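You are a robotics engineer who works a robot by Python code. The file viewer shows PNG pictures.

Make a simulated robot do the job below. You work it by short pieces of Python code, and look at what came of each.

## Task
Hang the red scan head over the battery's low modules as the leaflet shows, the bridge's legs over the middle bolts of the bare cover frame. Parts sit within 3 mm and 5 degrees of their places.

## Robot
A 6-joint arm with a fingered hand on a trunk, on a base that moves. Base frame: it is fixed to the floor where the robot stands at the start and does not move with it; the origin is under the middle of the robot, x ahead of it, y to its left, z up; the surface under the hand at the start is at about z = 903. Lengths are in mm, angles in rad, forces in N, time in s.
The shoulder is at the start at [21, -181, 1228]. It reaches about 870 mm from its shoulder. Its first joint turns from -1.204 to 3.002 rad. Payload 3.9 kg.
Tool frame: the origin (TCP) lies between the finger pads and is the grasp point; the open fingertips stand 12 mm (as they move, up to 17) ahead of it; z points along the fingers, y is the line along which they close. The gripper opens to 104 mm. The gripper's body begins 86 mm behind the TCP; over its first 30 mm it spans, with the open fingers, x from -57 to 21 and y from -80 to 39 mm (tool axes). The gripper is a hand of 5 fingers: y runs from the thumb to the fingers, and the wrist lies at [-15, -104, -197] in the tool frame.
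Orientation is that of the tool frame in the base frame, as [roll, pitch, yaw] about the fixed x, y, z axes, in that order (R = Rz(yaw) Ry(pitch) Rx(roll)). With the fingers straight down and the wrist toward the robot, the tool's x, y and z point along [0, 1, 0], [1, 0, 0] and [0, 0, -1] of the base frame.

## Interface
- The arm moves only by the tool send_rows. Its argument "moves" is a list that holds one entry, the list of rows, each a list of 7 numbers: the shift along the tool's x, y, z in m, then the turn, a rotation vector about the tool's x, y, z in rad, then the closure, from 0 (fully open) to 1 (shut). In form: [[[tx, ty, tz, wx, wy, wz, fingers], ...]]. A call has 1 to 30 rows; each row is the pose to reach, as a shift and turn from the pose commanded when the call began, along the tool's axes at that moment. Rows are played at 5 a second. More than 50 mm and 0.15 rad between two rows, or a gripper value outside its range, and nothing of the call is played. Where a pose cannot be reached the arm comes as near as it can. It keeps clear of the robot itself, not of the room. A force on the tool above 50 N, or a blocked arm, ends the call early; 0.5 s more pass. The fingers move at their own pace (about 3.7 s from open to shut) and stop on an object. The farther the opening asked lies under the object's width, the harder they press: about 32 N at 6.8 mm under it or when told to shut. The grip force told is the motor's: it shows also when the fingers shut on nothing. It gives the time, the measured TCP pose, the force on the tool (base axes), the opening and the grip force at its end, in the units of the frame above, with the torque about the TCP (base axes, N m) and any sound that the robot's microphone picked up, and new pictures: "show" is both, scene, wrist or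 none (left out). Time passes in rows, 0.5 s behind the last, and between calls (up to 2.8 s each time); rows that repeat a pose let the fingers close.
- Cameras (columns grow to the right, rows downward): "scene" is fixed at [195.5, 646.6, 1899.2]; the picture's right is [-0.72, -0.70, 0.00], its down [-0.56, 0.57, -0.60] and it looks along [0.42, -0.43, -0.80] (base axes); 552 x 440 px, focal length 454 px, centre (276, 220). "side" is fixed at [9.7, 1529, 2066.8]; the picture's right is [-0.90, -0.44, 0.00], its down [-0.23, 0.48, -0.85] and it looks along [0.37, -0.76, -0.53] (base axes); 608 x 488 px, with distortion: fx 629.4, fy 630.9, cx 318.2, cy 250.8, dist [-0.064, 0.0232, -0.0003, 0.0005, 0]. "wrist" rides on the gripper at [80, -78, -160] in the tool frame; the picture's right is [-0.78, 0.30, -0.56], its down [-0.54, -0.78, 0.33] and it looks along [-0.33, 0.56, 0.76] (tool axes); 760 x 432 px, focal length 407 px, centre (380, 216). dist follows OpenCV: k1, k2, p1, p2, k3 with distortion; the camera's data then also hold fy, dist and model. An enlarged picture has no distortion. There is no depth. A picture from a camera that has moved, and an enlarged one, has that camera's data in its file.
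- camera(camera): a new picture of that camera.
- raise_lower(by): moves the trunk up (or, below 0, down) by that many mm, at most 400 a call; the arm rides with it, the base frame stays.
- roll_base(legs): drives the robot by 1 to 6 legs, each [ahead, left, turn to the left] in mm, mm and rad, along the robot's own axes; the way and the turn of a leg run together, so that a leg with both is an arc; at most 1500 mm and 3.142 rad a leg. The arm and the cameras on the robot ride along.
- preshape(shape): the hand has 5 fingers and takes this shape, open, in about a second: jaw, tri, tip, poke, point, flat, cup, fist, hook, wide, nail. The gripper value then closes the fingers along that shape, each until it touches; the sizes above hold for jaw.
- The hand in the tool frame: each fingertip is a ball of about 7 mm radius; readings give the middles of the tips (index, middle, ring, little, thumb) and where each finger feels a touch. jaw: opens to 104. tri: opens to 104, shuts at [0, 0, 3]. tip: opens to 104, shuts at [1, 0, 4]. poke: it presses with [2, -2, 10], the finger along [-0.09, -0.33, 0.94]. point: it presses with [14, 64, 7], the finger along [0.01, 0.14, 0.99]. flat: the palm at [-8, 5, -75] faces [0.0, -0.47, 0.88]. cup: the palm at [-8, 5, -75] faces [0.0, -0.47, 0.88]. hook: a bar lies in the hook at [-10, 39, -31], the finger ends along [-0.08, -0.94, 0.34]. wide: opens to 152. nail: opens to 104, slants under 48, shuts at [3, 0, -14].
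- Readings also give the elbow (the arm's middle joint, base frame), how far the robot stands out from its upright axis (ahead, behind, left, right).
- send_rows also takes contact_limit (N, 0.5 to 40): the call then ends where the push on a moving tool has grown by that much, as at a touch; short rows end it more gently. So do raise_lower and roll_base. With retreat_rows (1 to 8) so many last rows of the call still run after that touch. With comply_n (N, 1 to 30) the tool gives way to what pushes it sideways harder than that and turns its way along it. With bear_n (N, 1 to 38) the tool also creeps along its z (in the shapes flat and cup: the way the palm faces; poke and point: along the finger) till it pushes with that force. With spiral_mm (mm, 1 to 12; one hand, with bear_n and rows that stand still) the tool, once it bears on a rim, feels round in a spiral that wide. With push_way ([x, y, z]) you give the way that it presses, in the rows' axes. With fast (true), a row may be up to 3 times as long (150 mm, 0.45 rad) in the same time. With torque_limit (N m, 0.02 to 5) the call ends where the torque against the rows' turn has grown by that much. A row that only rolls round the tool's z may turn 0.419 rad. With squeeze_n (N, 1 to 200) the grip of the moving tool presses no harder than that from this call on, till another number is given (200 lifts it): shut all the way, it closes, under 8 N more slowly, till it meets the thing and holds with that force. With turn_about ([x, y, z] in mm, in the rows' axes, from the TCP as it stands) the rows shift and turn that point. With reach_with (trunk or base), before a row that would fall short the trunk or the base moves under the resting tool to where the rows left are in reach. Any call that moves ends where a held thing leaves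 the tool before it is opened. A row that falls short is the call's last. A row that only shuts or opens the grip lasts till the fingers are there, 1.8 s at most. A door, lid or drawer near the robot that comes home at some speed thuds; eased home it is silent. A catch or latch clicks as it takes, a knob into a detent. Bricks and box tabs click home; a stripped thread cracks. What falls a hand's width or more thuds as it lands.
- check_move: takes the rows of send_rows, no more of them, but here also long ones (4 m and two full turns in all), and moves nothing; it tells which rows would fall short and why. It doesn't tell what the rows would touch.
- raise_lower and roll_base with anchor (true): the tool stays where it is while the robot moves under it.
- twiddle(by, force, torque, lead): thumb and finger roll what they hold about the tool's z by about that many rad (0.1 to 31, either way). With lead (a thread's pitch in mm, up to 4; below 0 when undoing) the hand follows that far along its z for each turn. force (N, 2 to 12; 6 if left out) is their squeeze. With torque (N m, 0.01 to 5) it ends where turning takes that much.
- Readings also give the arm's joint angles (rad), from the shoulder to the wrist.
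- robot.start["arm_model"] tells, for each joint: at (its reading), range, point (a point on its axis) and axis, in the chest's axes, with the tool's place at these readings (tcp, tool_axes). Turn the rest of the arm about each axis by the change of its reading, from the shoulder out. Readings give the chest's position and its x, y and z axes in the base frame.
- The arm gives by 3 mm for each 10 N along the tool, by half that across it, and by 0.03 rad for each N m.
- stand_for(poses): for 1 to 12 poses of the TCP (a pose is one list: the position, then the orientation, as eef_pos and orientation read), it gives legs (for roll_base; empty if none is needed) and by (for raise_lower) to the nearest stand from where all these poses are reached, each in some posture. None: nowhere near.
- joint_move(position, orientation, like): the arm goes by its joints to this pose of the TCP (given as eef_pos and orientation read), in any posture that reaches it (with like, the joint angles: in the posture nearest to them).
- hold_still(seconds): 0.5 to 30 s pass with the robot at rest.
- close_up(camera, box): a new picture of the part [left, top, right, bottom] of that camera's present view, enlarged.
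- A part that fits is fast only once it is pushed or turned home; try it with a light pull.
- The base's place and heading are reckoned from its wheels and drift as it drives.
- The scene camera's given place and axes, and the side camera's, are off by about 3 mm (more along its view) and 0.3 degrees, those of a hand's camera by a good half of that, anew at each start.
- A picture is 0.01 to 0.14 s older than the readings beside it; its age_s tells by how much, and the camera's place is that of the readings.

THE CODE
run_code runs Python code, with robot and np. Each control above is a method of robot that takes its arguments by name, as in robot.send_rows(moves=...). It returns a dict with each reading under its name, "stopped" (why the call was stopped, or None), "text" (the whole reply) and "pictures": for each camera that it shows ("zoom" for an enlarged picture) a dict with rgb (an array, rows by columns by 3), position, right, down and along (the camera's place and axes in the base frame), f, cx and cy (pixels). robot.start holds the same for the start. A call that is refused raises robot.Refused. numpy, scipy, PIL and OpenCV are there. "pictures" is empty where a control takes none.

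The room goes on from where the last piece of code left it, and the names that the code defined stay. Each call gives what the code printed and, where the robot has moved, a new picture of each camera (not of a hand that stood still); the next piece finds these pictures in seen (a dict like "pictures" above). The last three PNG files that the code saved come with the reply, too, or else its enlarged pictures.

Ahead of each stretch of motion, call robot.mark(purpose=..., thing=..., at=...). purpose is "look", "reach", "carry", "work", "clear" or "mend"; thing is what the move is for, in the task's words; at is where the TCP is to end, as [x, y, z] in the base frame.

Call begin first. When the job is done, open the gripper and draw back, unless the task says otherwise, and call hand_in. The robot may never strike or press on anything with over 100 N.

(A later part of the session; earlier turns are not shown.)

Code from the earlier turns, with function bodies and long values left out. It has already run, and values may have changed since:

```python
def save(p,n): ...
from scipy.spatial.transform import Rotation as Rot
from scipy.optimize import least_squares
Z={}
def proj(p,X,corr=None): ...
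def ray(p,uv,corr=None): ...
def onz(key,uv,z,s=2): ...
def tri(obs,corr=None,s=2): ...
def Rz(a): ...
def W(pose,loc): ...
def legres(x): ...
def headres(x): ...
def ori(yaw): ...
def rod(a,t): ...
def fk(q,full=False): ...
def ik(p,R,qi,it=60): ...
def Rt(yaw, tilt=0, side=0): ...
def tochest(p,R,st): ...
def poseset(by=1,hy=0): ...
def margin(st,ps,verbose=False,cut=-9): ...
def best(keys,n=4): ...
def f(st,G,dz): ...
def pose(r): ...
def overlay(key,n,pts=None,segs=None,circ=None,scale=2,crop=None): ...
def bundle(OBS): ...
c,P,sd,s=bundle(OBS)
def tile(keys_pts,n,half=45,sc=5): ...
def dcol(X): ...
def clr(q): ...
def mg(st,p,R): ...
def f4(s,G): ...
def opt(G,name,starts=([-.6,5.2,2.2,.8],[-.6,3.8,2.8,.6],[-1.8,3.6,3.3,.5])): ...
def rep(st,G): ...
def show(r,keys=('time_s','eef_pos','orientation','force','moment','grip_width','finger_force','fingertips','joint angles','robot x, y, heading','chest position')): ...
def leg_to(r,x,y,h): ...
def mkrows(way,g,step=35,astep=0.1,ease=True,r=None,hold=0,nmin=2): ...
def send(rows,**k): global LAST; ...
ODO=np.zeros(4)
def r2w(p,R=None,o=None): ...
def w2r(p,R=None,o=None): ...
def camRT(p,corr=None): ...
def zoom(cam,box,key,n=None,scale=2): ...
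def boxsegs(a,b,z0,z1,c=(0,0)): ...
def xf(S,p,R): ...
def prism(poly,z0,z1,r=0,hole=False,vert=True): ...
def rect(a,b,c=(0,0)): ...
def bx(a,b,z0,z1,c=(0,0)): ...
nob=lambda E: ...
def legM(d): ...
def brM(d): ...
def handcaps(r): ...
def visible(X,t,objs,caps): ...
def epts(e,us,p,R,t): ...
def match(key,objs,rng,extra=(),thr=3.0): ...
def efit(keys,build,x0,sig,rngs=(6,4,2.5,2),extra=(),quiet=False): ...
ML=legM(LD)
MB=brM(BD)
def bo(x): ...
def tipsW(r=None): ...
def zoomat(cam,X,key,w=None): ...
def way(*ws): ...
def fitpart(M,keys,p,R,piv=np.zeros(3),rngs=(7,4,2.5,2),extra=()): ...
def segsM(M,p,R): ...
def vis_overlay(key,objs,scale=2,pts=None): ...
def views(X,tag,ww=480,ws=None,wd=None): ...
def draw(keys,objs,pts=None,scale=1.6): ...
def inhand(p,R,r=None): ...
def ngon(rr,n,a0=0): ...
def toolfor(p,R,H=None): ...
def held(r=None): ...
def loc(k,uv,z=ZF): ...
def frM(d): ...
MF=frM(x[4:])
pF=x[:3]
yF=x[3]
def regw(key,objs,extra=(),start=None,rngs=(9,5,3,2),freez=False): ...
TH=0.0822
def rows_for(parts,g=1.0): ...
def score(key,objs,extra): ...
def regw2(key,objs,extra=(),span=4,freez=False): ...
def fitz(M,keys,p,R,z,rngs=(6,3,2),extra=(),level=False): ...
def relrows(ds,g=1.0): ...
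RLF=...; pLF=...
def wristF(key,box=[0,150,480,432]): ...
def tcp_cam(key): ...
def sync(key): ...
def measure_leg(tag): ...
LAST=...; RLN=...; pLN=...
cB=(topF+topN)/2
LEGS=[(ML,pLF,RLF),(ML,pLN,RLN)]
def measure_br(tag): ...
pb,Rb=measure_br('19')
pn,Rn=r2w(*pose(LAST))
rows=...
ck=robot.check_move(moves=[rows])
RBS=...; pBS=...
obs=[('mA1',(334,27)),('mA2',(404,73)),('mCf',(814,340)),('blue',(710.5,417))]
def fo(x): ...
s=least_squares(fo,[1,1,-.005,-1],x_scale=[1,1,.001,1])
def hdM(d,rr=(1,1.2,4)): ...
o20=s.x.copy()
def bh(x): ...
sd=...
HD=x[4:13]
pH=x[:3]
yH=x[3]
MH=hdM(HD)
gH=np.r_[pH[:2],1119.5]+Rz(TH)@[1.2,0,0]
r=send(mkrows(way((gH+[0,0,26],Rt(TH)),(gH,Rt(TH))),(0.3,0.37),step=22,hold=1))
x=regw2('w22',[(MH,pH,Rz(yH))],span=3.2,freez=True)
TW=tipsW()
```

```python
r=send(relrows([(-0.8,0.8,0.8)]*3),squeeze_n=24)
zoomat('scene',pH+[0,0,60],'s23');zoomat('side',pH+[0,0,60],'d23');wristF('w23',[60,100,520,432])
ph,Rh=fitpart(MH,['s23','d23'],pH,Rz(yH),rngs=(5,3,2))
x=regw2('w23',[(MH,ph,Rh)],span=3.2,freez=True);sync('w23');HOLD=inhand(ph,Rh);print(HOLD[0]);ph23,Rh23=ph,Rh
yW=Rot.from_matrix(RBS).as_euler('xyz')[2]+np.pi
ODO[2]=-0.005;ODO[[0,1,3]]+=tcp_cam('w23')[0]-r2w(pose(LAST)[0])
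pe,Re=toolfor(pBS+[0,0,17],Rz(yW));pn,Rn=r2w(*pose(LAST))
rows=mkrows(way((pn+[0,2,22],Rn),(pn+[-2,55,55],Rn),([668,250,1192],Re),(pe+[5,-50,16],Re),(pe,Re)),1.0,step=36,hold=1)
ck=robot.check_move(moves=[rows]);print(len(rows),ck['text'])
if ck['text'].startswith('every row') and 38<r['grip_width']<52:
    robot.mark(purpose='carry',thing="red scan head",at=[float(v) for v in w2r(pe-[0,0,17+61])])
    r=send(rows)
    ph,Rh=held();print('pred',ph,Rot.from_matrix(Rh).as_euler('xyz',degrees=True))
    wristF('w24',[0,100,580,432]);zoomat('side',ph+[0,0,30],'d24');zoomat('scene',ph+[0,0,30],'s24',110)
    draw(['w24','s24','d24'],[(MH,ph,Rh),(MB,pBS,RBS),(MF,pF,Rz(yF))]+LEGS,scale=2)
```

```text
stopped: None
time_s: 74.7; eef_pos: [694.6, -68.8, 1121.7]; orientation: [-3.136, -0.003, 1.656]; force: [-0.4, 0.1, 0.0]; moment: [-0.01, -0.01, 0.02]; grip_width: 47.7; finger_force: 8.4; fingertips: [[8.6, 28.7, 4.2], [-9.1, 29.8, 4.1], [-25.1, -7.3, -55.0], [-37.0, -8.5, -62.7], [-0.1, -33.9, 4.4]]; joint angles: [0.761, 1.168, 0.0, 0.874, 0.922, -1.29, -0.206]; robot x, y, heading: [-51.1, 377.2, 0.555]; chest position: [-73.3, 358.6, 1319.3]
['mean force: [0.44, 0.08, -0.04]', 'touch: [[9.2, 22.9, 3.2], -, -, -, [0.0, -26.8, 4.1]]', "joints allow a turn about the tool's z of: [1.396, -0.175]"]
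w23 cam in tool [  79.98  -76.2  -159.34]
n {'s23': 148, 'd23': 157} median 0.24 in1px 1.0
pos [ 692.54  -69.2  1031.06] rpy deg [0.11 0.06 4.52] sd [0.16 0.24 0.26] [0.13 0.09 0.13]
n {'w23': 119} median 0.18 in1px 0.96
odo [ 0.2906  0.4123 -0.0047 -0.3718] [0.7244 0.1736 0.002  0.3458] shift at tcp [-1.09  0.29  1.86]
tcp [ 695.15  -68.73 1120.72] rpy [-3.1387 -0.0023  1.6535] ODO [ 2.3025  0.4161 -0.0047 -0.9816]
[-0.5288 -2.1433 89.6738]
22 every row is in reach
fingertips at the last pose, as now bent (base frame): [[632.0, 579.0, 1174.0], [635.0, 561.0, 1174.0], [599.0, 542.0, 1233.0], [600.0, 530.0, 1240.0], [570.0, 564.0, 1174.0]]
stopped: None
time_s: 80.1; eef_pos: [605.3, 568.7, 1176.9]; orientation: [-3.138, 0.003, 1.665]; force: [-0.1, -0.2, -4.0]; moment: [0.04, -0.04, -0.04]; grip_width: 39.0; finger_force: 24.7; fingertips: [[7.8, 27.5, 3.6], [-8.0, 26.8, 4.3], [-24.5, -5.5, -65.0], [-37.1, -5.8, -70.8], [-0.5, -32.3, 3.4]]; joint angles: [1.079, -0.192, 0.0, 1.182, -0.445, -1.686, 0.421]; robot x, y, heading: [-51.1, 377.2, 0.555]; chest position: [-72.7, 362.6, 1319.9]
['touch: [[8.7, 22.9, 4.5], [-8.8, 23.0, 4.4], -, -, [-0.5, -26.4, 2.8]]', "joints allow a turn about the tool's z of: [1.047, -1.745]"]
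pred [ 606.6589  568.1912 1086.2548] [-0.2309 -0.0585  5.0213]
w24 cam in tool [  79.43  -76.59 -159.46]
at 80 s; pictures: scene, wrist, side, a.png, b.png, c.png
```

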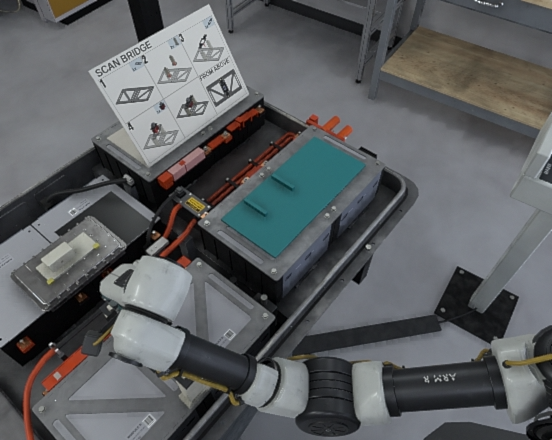

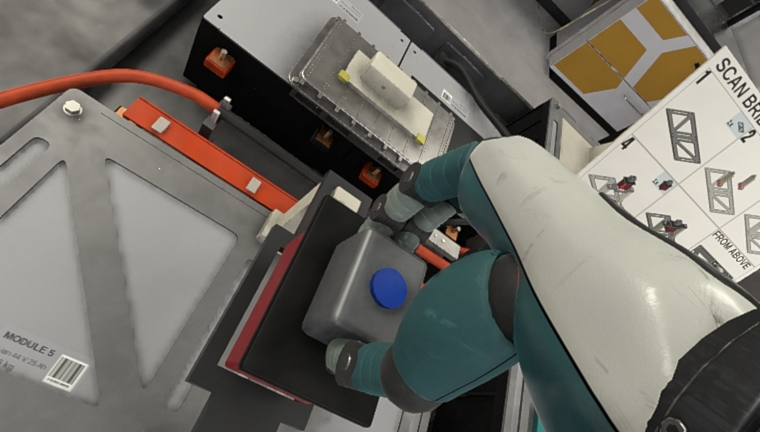

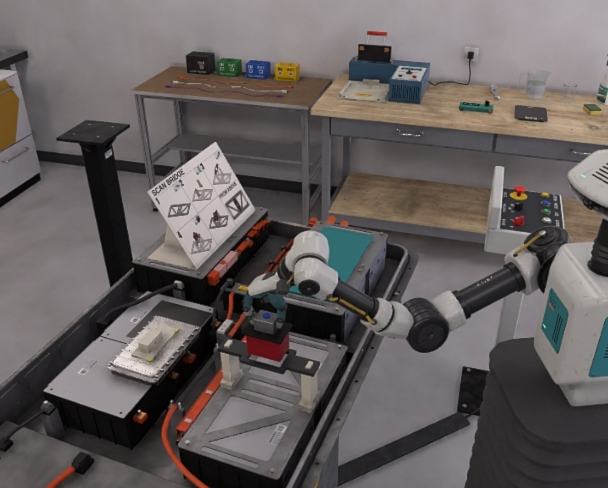

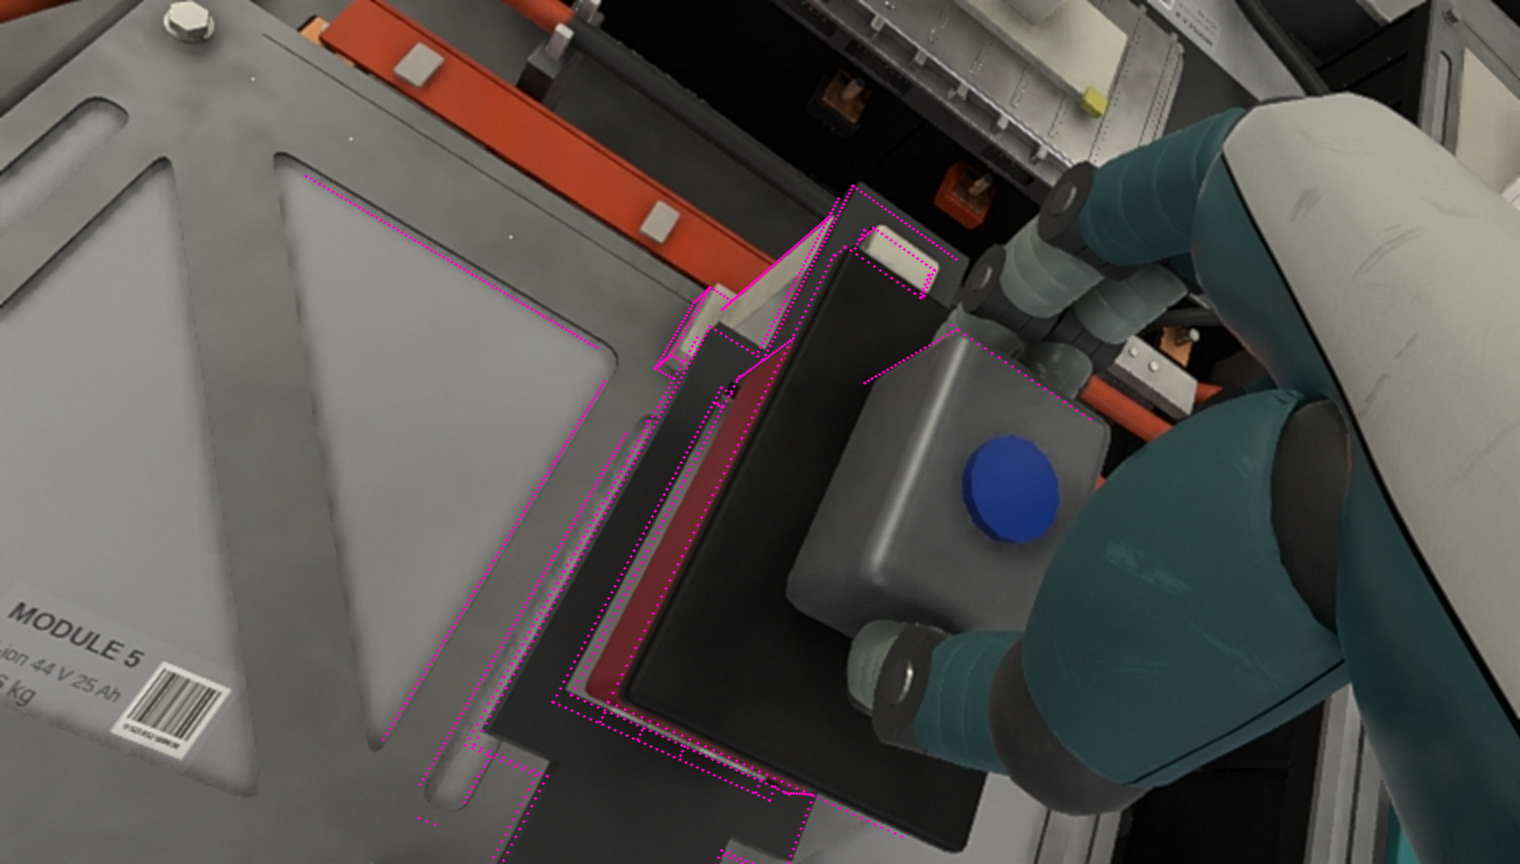

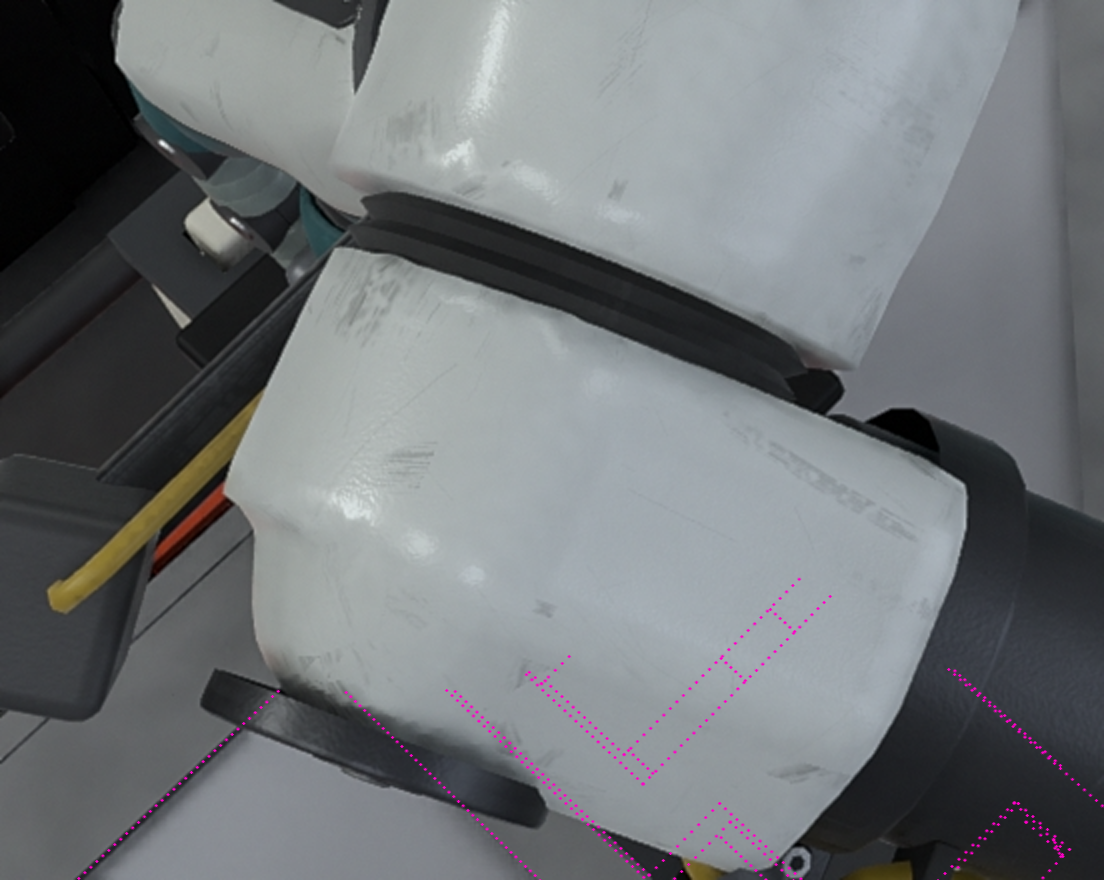

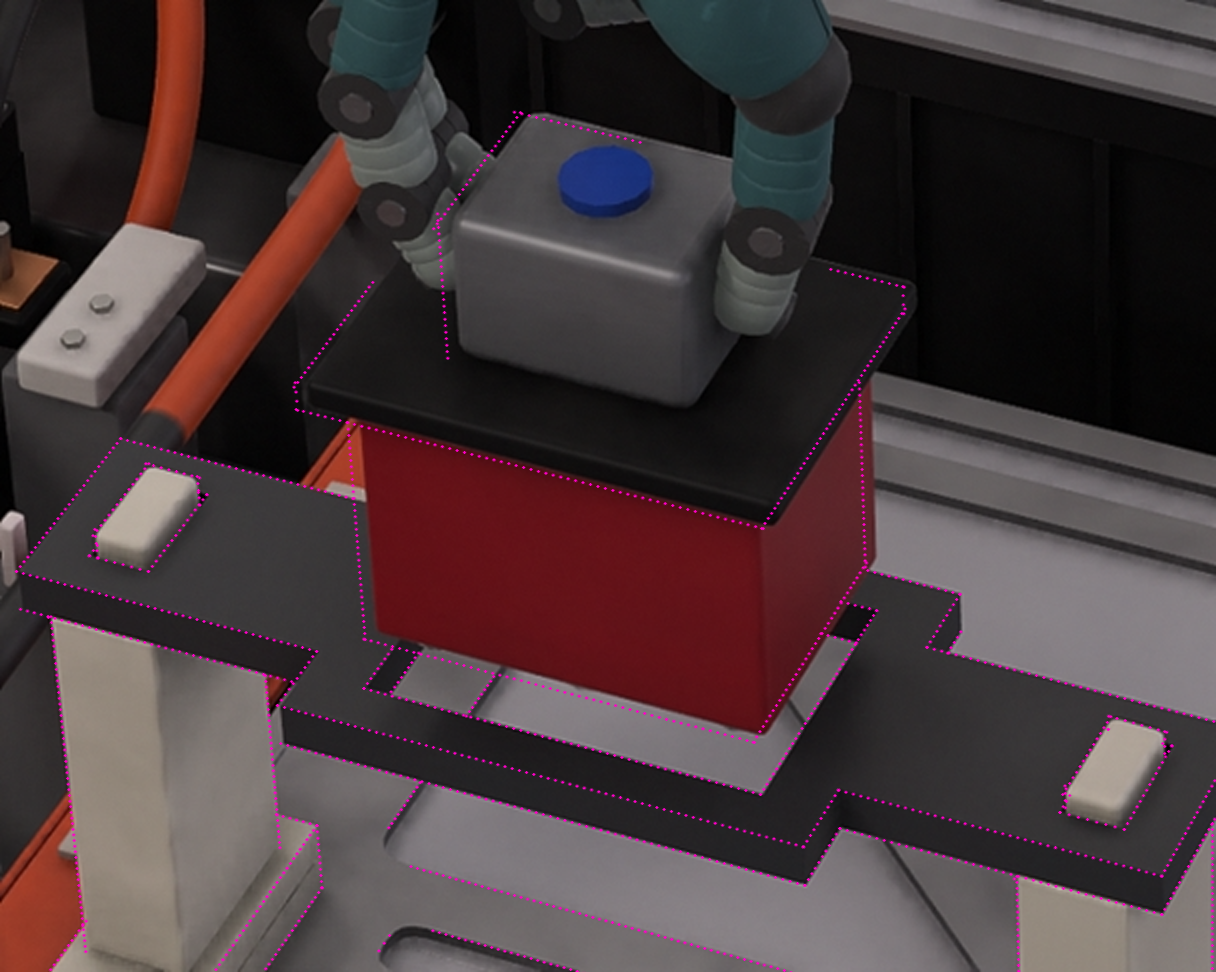

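```python
STAT=[(MB,pBS,RBS),(MF,pF,Rz(yF)),(ML,pLF,RLF)]
def measure_h(tag,ph,Rh):
    w,d='w'+tag,'d'+tag
    p1,R1=fitz(MH,[d],ph,Rh,ph[2],rngs=(12,7,3,2),extra=STAT)
    regw2(w,STAT,[(MH,p1,R1)],span=4,freez=True)
    p2,R2=fitpart(MH,[w,d],p1,R1,rngs=(5,3,2,2),extra=STAT)
    fitpart(MH,[w],p2,R2,rngs=(2,),extra=STAT)
    for k in (w,d): fitz(MH,[k],p2,R2,p2[2],rngs=(2,),extra=STAT)
    print('head bottom - window',((p2-pBS)@Rz(yW)).round(2),'rel rpy',Rot.from_matrix(Rz(-yW)@R2).as_euler('xyz',degrees=True).round(2))
    return p2,R2
ph,Rh=measure_h('24',ph,Rh)
Z['s24']['caps']=[]
draw(['w24','s24','d24'],[(MH,ph,Rh)]+STAT,scale=2)
```

```text
['d24'] pos [ 605.76  565.25 1086.25] rpy [-1.01 -0.53  5.02]
n {'w24': 368} median 0.33 in1px 0.96
odo [-0.3262  1.3866 -0.0024 -1.066 ] [0.2942 0.0794 0.0008 0.4091] shift at tcp [-3.41  0.92 -0.08]
n {'w24': 119, 'd24': 149} median 0.26 in1px 0.99
pos [ 604.28  567.91 1088.8 ] rpy deg [-0.98 -0.61  5.03] sd [0.09 0.11 0.15] [0.1  0.09 0.11]
n {'w24': 119} median 0.15 in1px 0.99
pos [ 604.51  567.84 1087.79] rpy deg [-0.9  -0.55  4.98] sd [0.12 0.12 0.31] [0.12 0.11 0.12]
['w24'] pos [ 604.36  568.01 1088.8 ] rpy [-0.95 -0.61  4.97]
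['d24'] pos [ 604.28  567.69 1088.8 ] rpy [-1.11 -0.61  5.08]
head bottom - window [-2.21  0.71 15.15] rel rpy [-0.98 -0.61  0.09]
at 80 s; pictures: a.png, b.png, c.png
```

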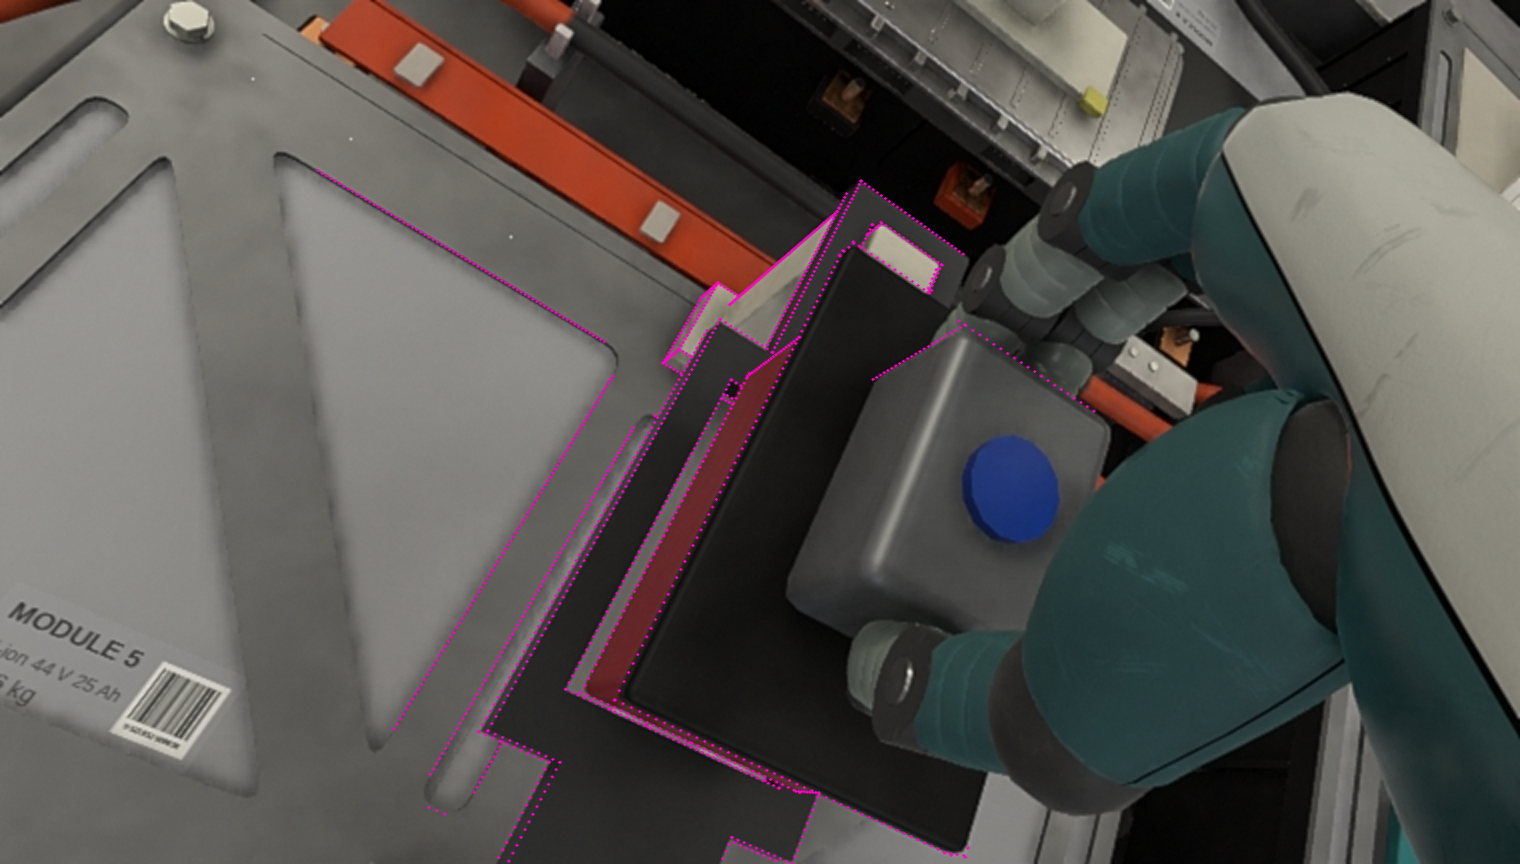

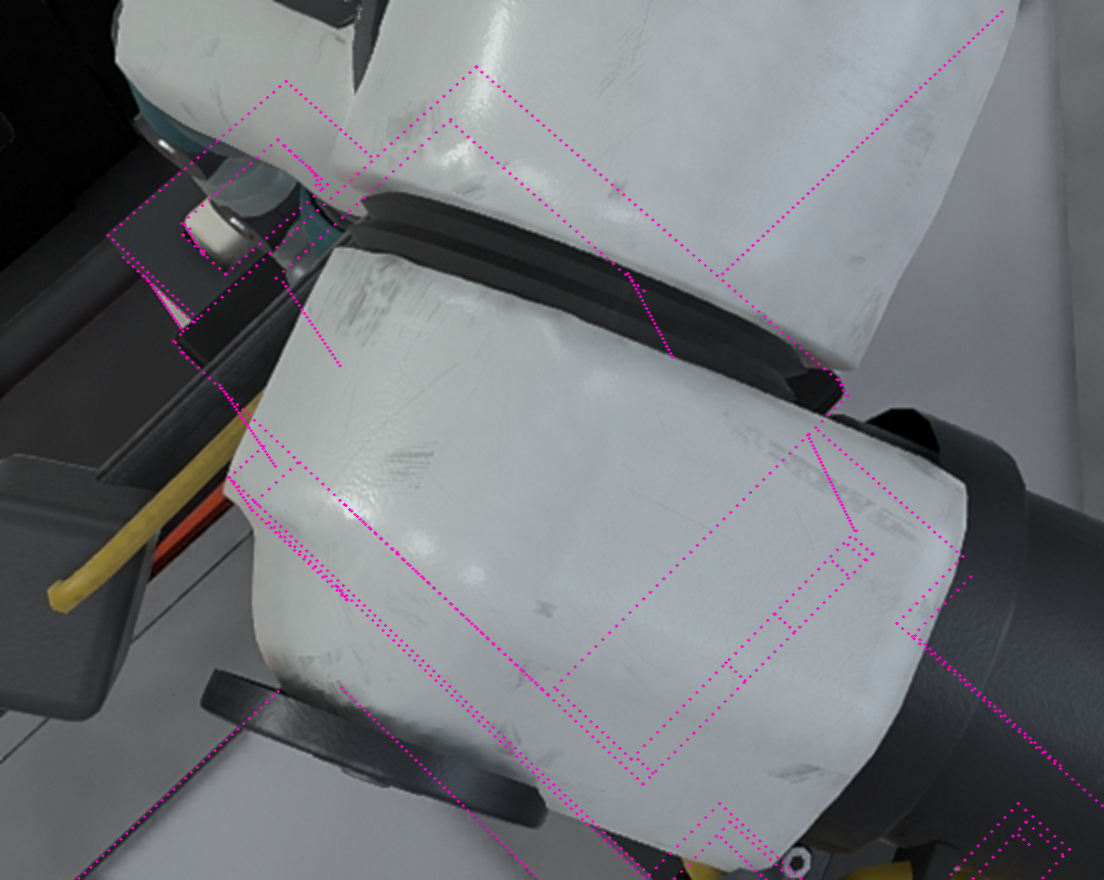

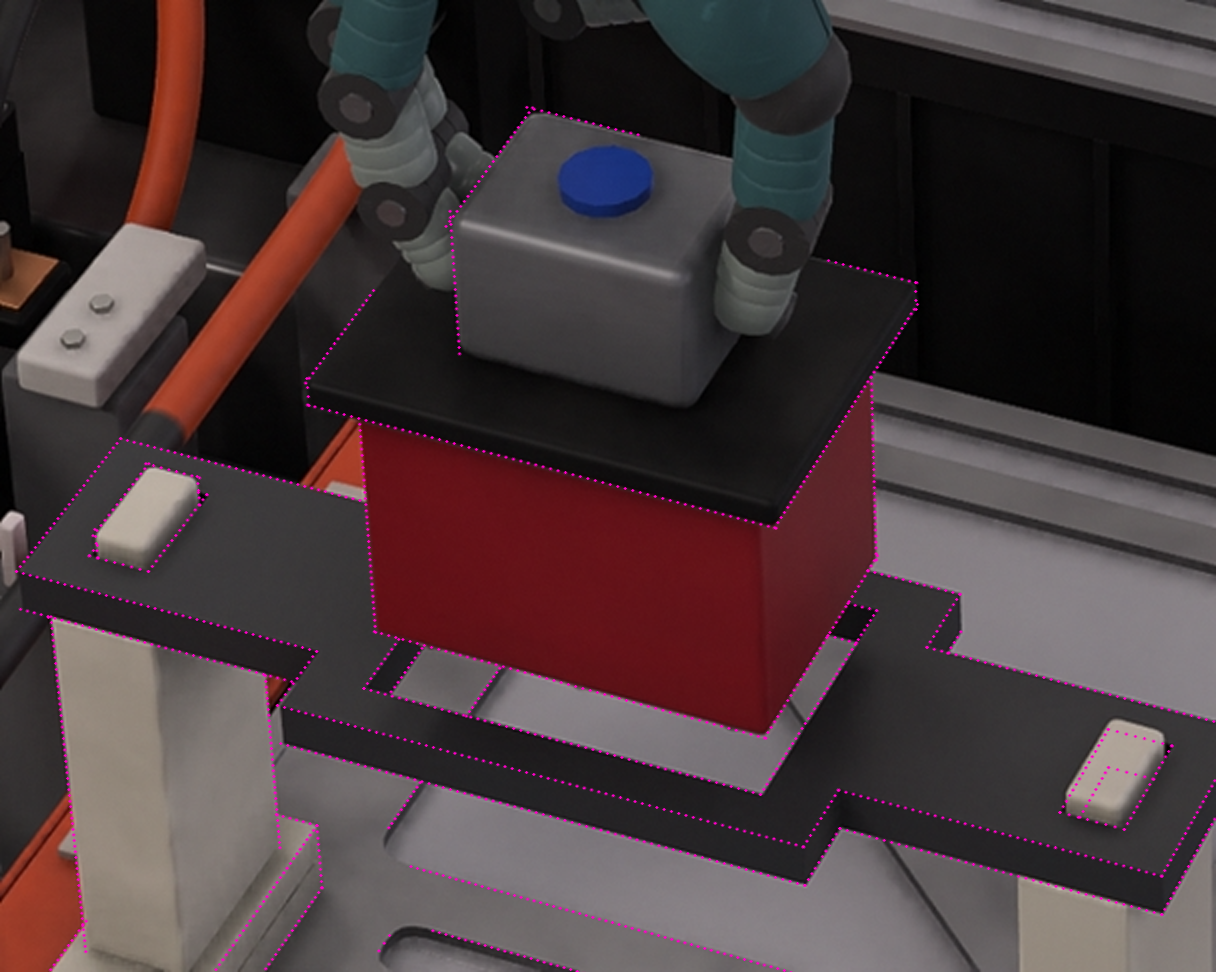

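```python
sync('w24');HOLD=inhand(ph+[0.05,-0.1,-0.2],Rh)
rows=rows_for([(pBS+[0,0,h],Rz(yW)) for h in (12.5,8.5,5,2.5,2.5)])
r=send(rows,contact_limit=4)
def look_h(tag):
    ph,Rh=held();print('pred',ph)
    wristF('w'+tag,[0,100,580,432]);zoomat('side',np.r_[pBS[:2],ph[2]+35],'d'+tag);zoomat('scene',ph+[0,0,30],'s'+tag,110);Z['s'+tag]['caps']=[]
    ph,Rh=measure_h(tag,ph,Rh);draw(['w'+tag,'s'+tag,'d'+tag],[(MH,ph,Rh),(ML,pLN,RLN)]+STAT,scale=1.7);return ph,Rh
ph,Rh=look_h('25')
```

```text
tcp [ 606.65  569.38 1175.1 ] rpy [-3.1384  0.0027  1.6611] ODO [ 0.6914  0.6423 -0.0024 -1.8009]
stopped: None
time_s: 81.5; eef_pos: [607.7, 564.3, 1165.1]; orientation: [-3.132, -0.015, 1.665]; force: [0.1, -0.6, -4.4]; moment: [0.0, 0.0, -0.02]; grip_width: 39.0; finger_force: 23.4; fingertips: [[7.8, 27.5, 3.6], [-8.0, 26.8, 4.3], [-24.5, -5.5, -65.0], [-37.1, -5.8, -70.8], [-0.5, -32.3, 3.4]]; joint angles: [1.056, -0.176, 0.0, 1.194, -0.415, -1.672, 0.428]; robot x, y, heading: [-51.1, 377.2, 0.555]; chest position: [-72.8, 362.6, 1319.9]
['touch: [[8.2, 23.4, 4.0], [-7.4, 23.1, 4.1], -, -, [0.4, -27.1, 3.2]]', "joints allow a turn about the tool's z of: [1.047, -1.745]"]
pred [ 606.062   564.9083 1076.8062]
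w25 cam in tool [  80.57  -76.11 -159.29]
['d25'] pos [ 606.15  566.52 1076.81] rpy [ 0.04 -0.17  5.13]
n {'w25': 374} median 0.26 in1px 0.95
odo [ 0.8639  1.223  -0.001  -0.8077] [0.2693 0.0661 0.0008 0.3276] shift at tcp [-0.21  0.56  0.99]
n {'w25': 119, 'd25': 152} median 0.25 in1px 0.98
pos [ 606.45  566.2  1076.3 ] rpy deg [ 0.15 -0.14  5.08] sd [0.09 0.1  0.14] [0.09 0.09 0.12]
n {'w25': 119} median 0.15 in1px 0.98
pos [ 606.61  566.17 1075.63] rpy deg [ 0.21 -0.02  5.02] sd [0.12 0.12 0.32] [0.12 0.11 0.12]
['w25'] pos [ 606.51  566.28 1076.3 ] rpy [ 0.19 -0.08  5.  ]
['d25'] pos [ 606.43  566.03 1076.3 ] rpy [ 0.06 -0.15  5.13]
head bottom - window [-0.2  -1.18  2.65] rel rpy [ 0.15 -0.14  0.13]
at 81 s; pictures: scene, wrist, side, a.png, b.png, c.png
```

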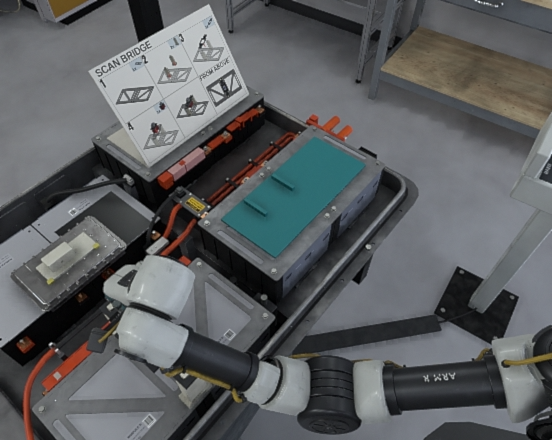

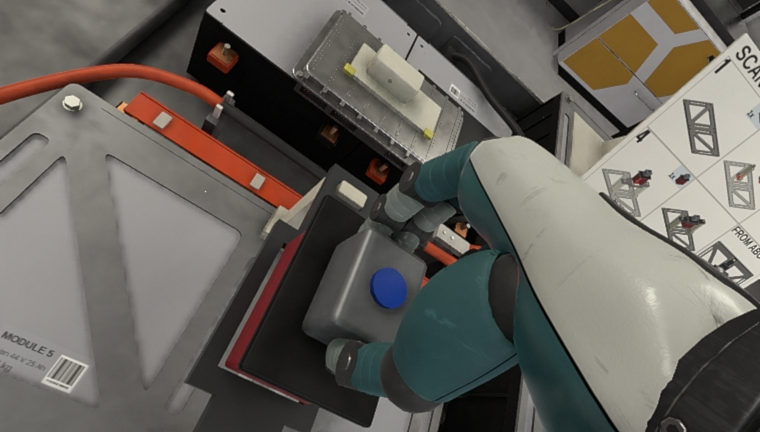

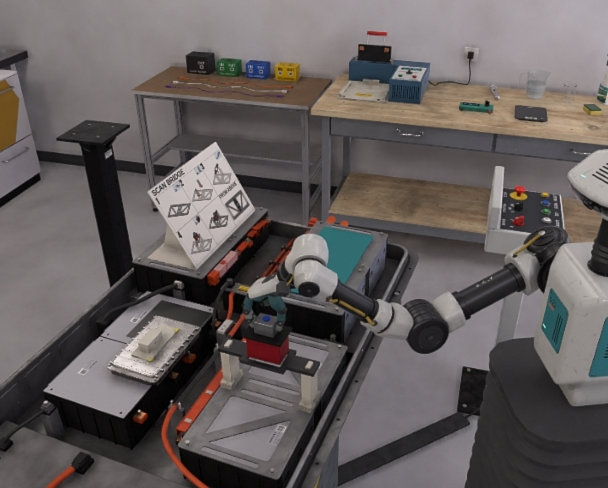

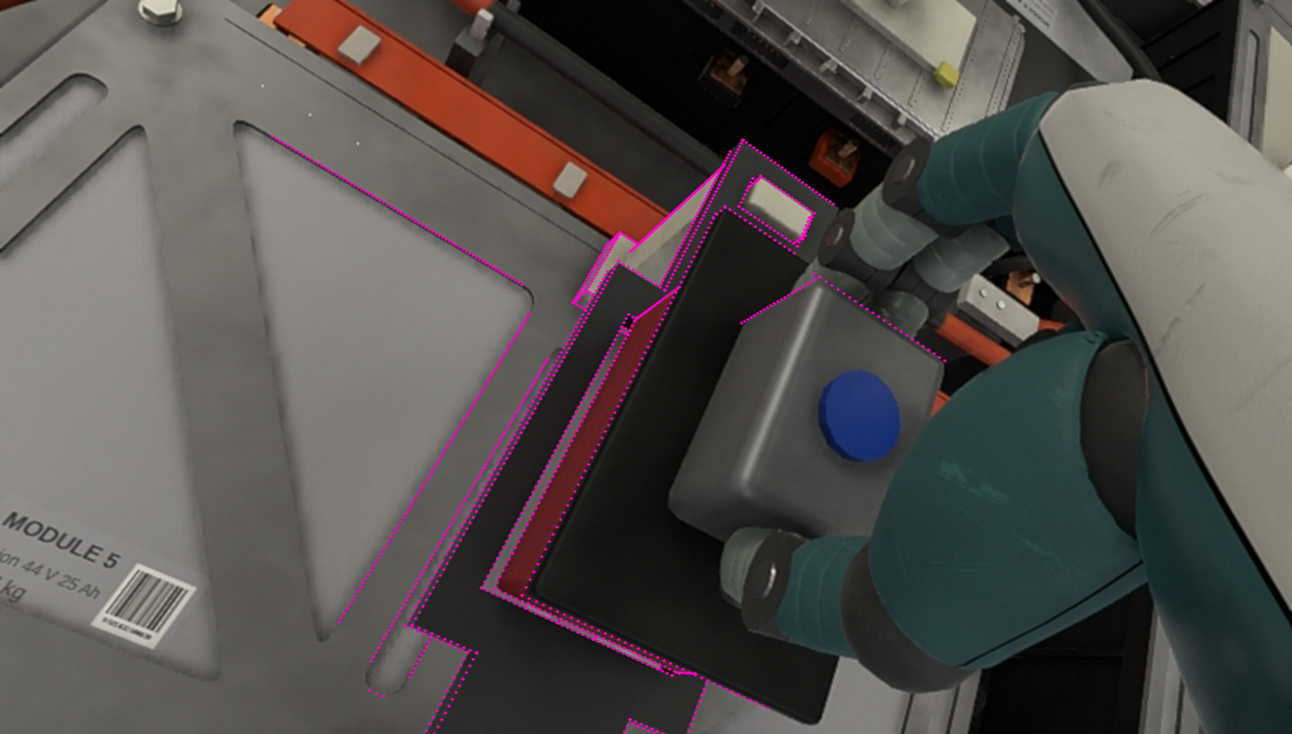

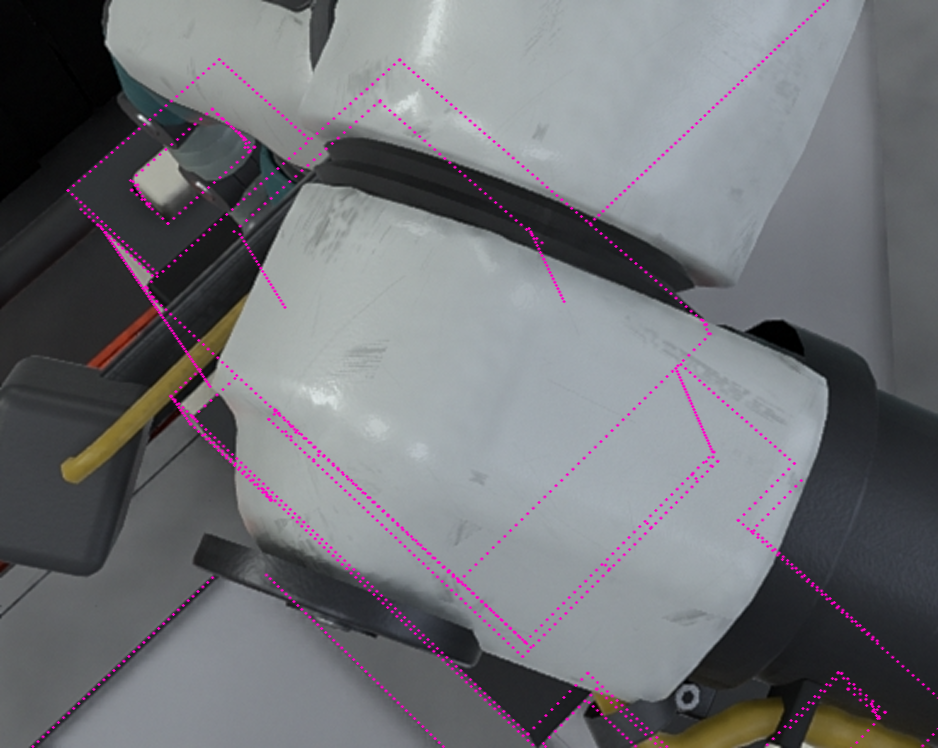

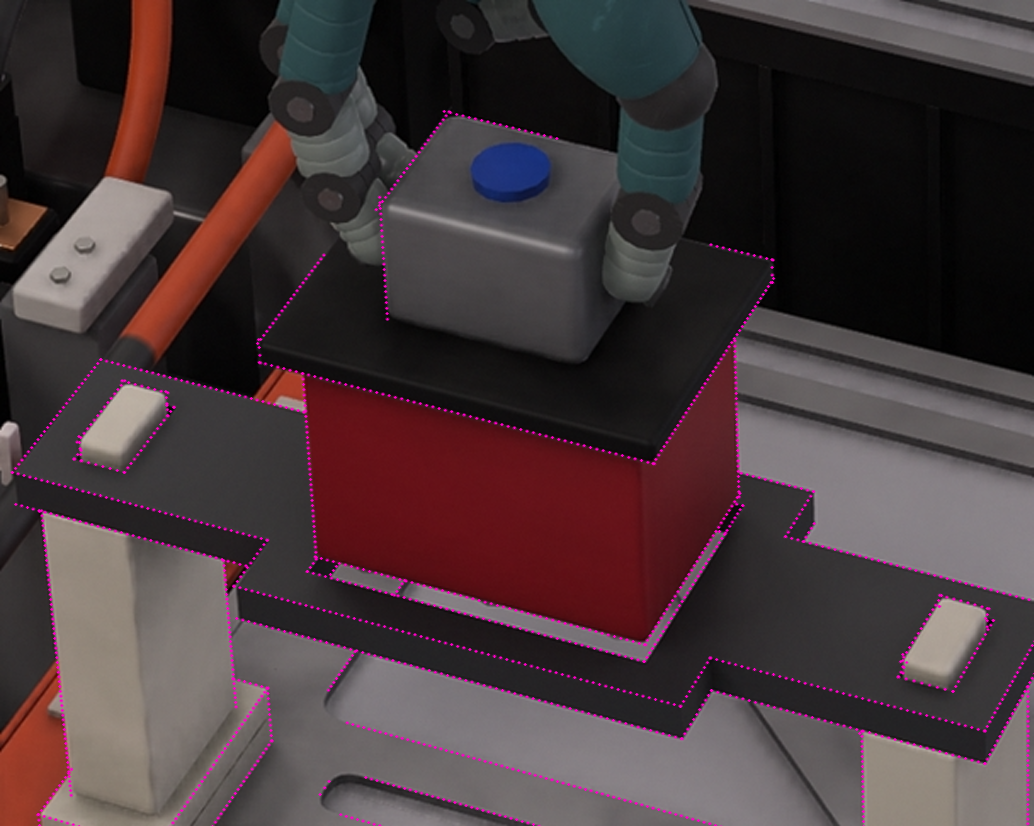

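```python
sync('w25');HOLD=inhand(ph,Rh)
d=(pBS-ph)[:2]*0.85;print(d)
r=send(relrows([(d[0],d[1],-h) for h in (0.3,1.0,2.0,3.2,4.7,7,10,14,18,21)]),contact_limit=3)
ph,Rh=look_h('26')
```

```text
tcp [ 609.67  566.11 1163.04] rpy [-3.1294 -0.0167  1.6617] ODO [ 1.7018  1.799  -0.001  -2.0597]
[0.0848 1.0155]
stopped: None
time_s: 84.0; eef_pos: [607.8, 566.3, 1144.0]; orientation: [-3.132, -0.015, 1.665]; force: [-0.1, -0.9, -4.5]; moment: [-0.01, -0.02, -0.03]; grip_width: 39.0; finger_force: 24.4; fingertips: [[7.8, 27.5, 3.6], [-8.0, 26.8, 4.3], [-24.5, -5.5, -65.0], [-37.1, -5.8, -70.8], [-0.5, -32.3, 3.4]]; joint angles: [1.018, -0.178, 0.0, 1.192, -0.419, -1.634, 0.44]; robot x, y, heading: [-51.1, 377.2, 0.555]; chest position: [-72.8, 362.6, 1319.9]
['touch: [[8.6, 23.5, 4.1], [-7.9, 23.3, 4.3], -, -, [-0.2, -26.6, 2.8]]', "joints allow a turn about the tool's z of: [1.047, -1.745]"]
pred [ 606.551   568.1959 1055.2049]
w26 cam in tool [  80.7   -76.21 -160.78]
['d26'] pos [ 607.15  567.9  1055.2 ] rpy [0.39 0.04 5.1 ]
n {'w26': 346} median 0.25 in1px 0.85
odo [-1.1634  0.9742 -0.0041 -0.8695] [0.2768 0.0699 0.0007 0.3681] shift at tcp [-2.04 -0.79  1.19]
n {'w26': 74, 'd26': 103} median 0.27 in1px 0.89
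pos [ 606.62  568.42 1055.72] rpy deg [0.41 0.07 4.98] sd [0.25 0.29 0.17] [0.23 0.21 0.16]
n {'w26': 74} median 0.12 in1px 0.96
pos [ 606.35  568.37 1055.59] rpy deg [0.43 0.05 4.94] sd [0.47 0.59 0.32] [0.48 0.39 0.15]
['w26'] pos [ 606.34  568.34 1055.72] rpy [0.39 0.04 4.95]
['d26'] pos [ 606.83  568.33 1055.72] rpy [0.34 0.03 5.1 ]
head bottom - window [  0.16   1.02 -17.94] rel rpy [0.41 0.07 0.04]
at 84 s; pictures: scene, wrist, side, a.png, b.png, c.png
```

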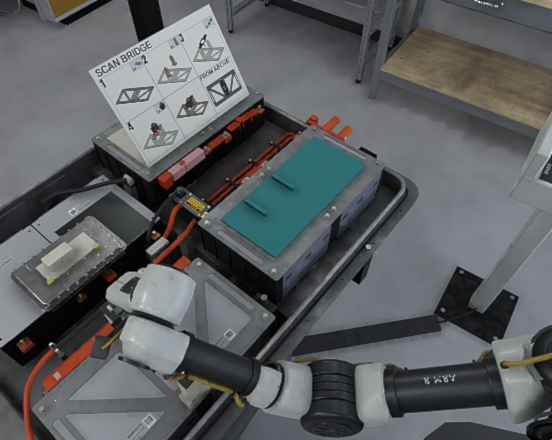

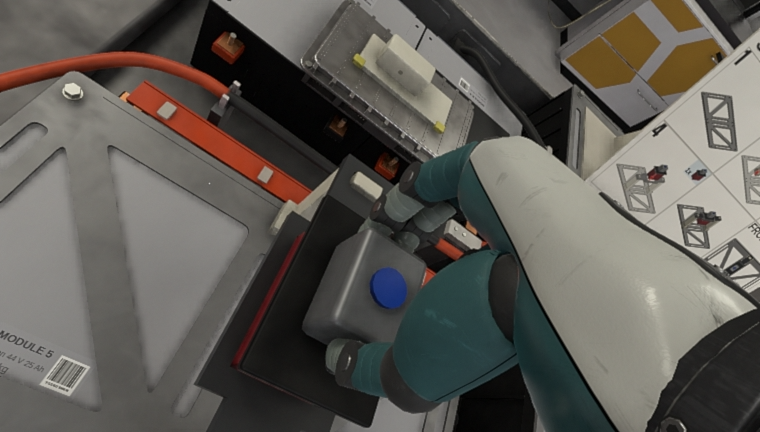

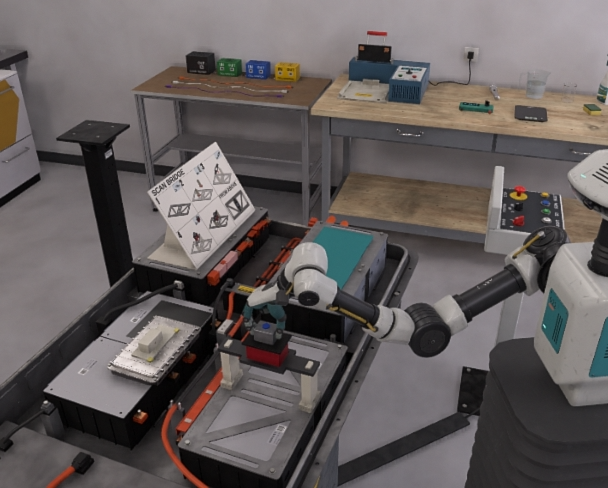

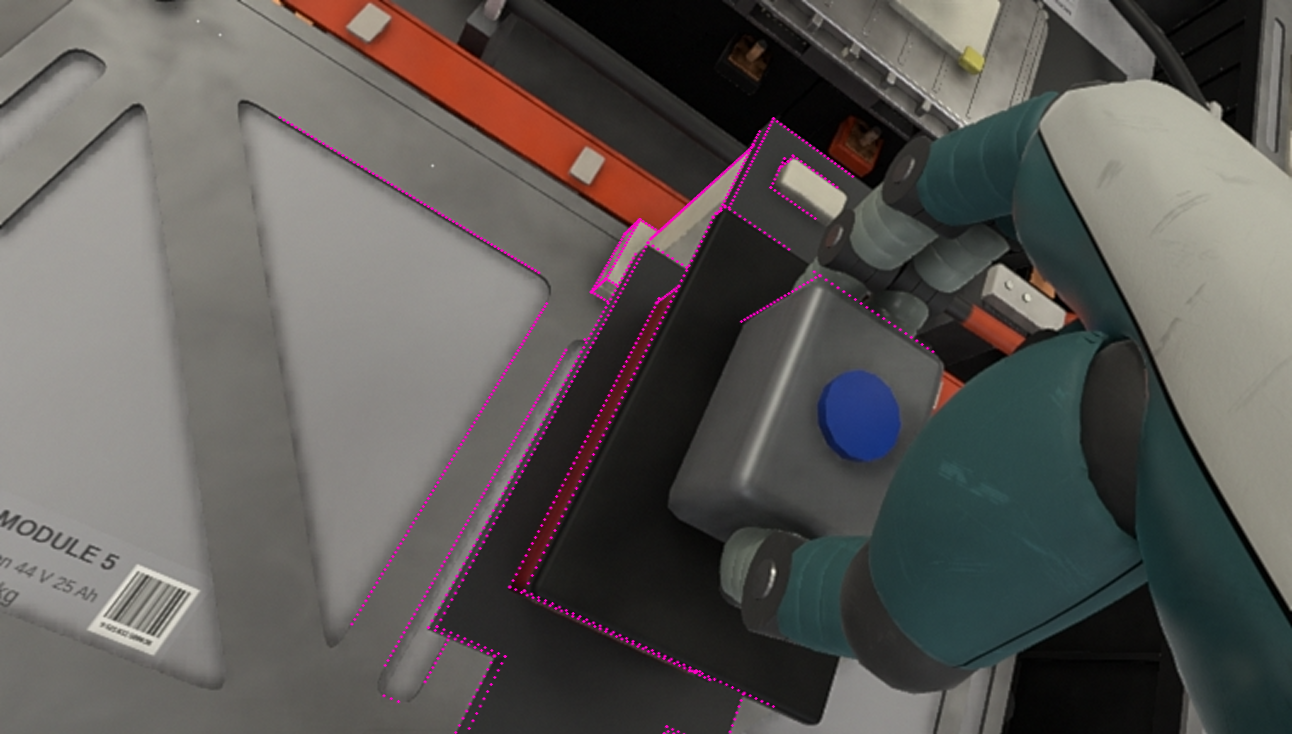

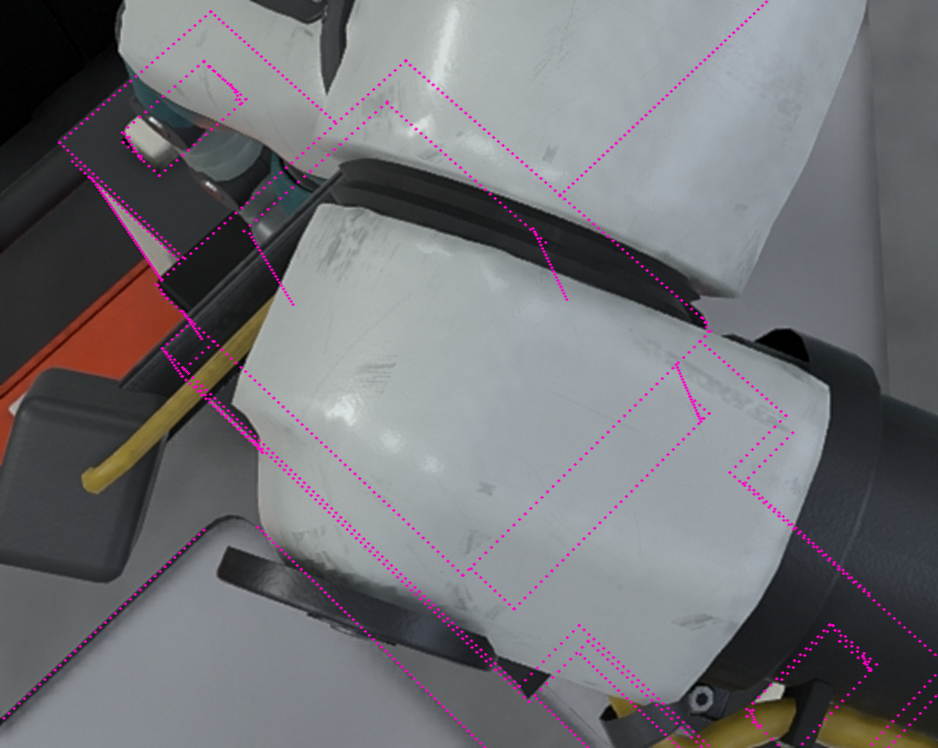

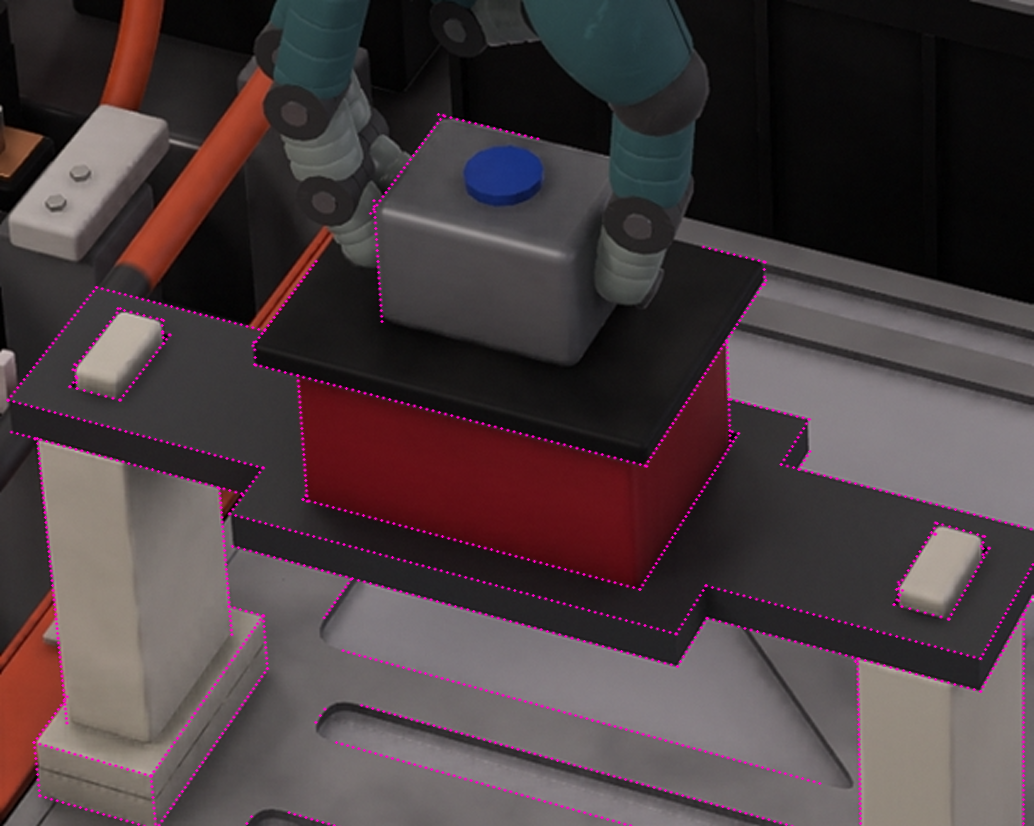

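```python
sync('w26');HOLD=inhand(ph,Rh)
r=send(relrows([(0,-0.4,-h) for h in (3,7.5,12.5,17.5,22.5,27.5,32,36,39,41,42.5,43.7,44.8)]),contact_limit=5)
zoomat('side',pBS+[0,0,-20],'d27',115);wristF('w27',[0,100,580,432])
pHS=pBS-[0,0,HD[6]]
fitz(MH,['d27'],pHS,Rz(yW),pHS[2],rngs=(4,2),extra=STAT);print(held()[0],pHS)
draw(['d27'],[(MH,pHS,Rz(yW)),(ML,pLN,RLN)]+STAT,scale=2)
```

```text
tcp [ 609.07  568.17 1143.6 ] rpy [-3.1322 -0.0165  1.6607] ODO [ 0.1714  1.8228 -0.0041 -0.3953]
stopped: None
time_s: 86.8; eef_pos: [608.6, 566.0, 1101.3]; orientation: [-3.132, -0.016, 1.661]; force: [1.6, 1.2, -1.6]; moment: [-0.01, -0.04, -0.01]; grip_width: 38.5; finger_force: 23.8; fingertips: [[9.6, 26.8, 3.8], [-8.0, 26.8, 4.3], [-24.5, -5.5, -65.0], [-37.1, -5.8, -70.8], [-0.5, -32.3, 3.4]]; joint angles: [0.935, -0.176, 0.0, 1.199, -0.424, -1.56, 0.457]; robot x, y, heading: [-51.1, 377.2, 0.555]; chest position: [-73.1, 362.8, 1319.9]
['touch: [[9.5, 22.4, 4.3], [-9.5, 23.1, 4.9], -, -, [0.4, -26.6, 3.0]]', "joints allow a turn about the tool's z of: [1.047, -1.745]"]
w27 cam in tool [  79.24  -78.55 -160.51]
['d27'] pos [ 606.68  568.57 1012.52] rpy [ 1.11 -0.35  6.19]
[ 607.4157  568.2116 1013.0159] [ 606.5487  567.3908 1012.5198]
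at 87 s; pictures: scene, wrist, side, a.png
```

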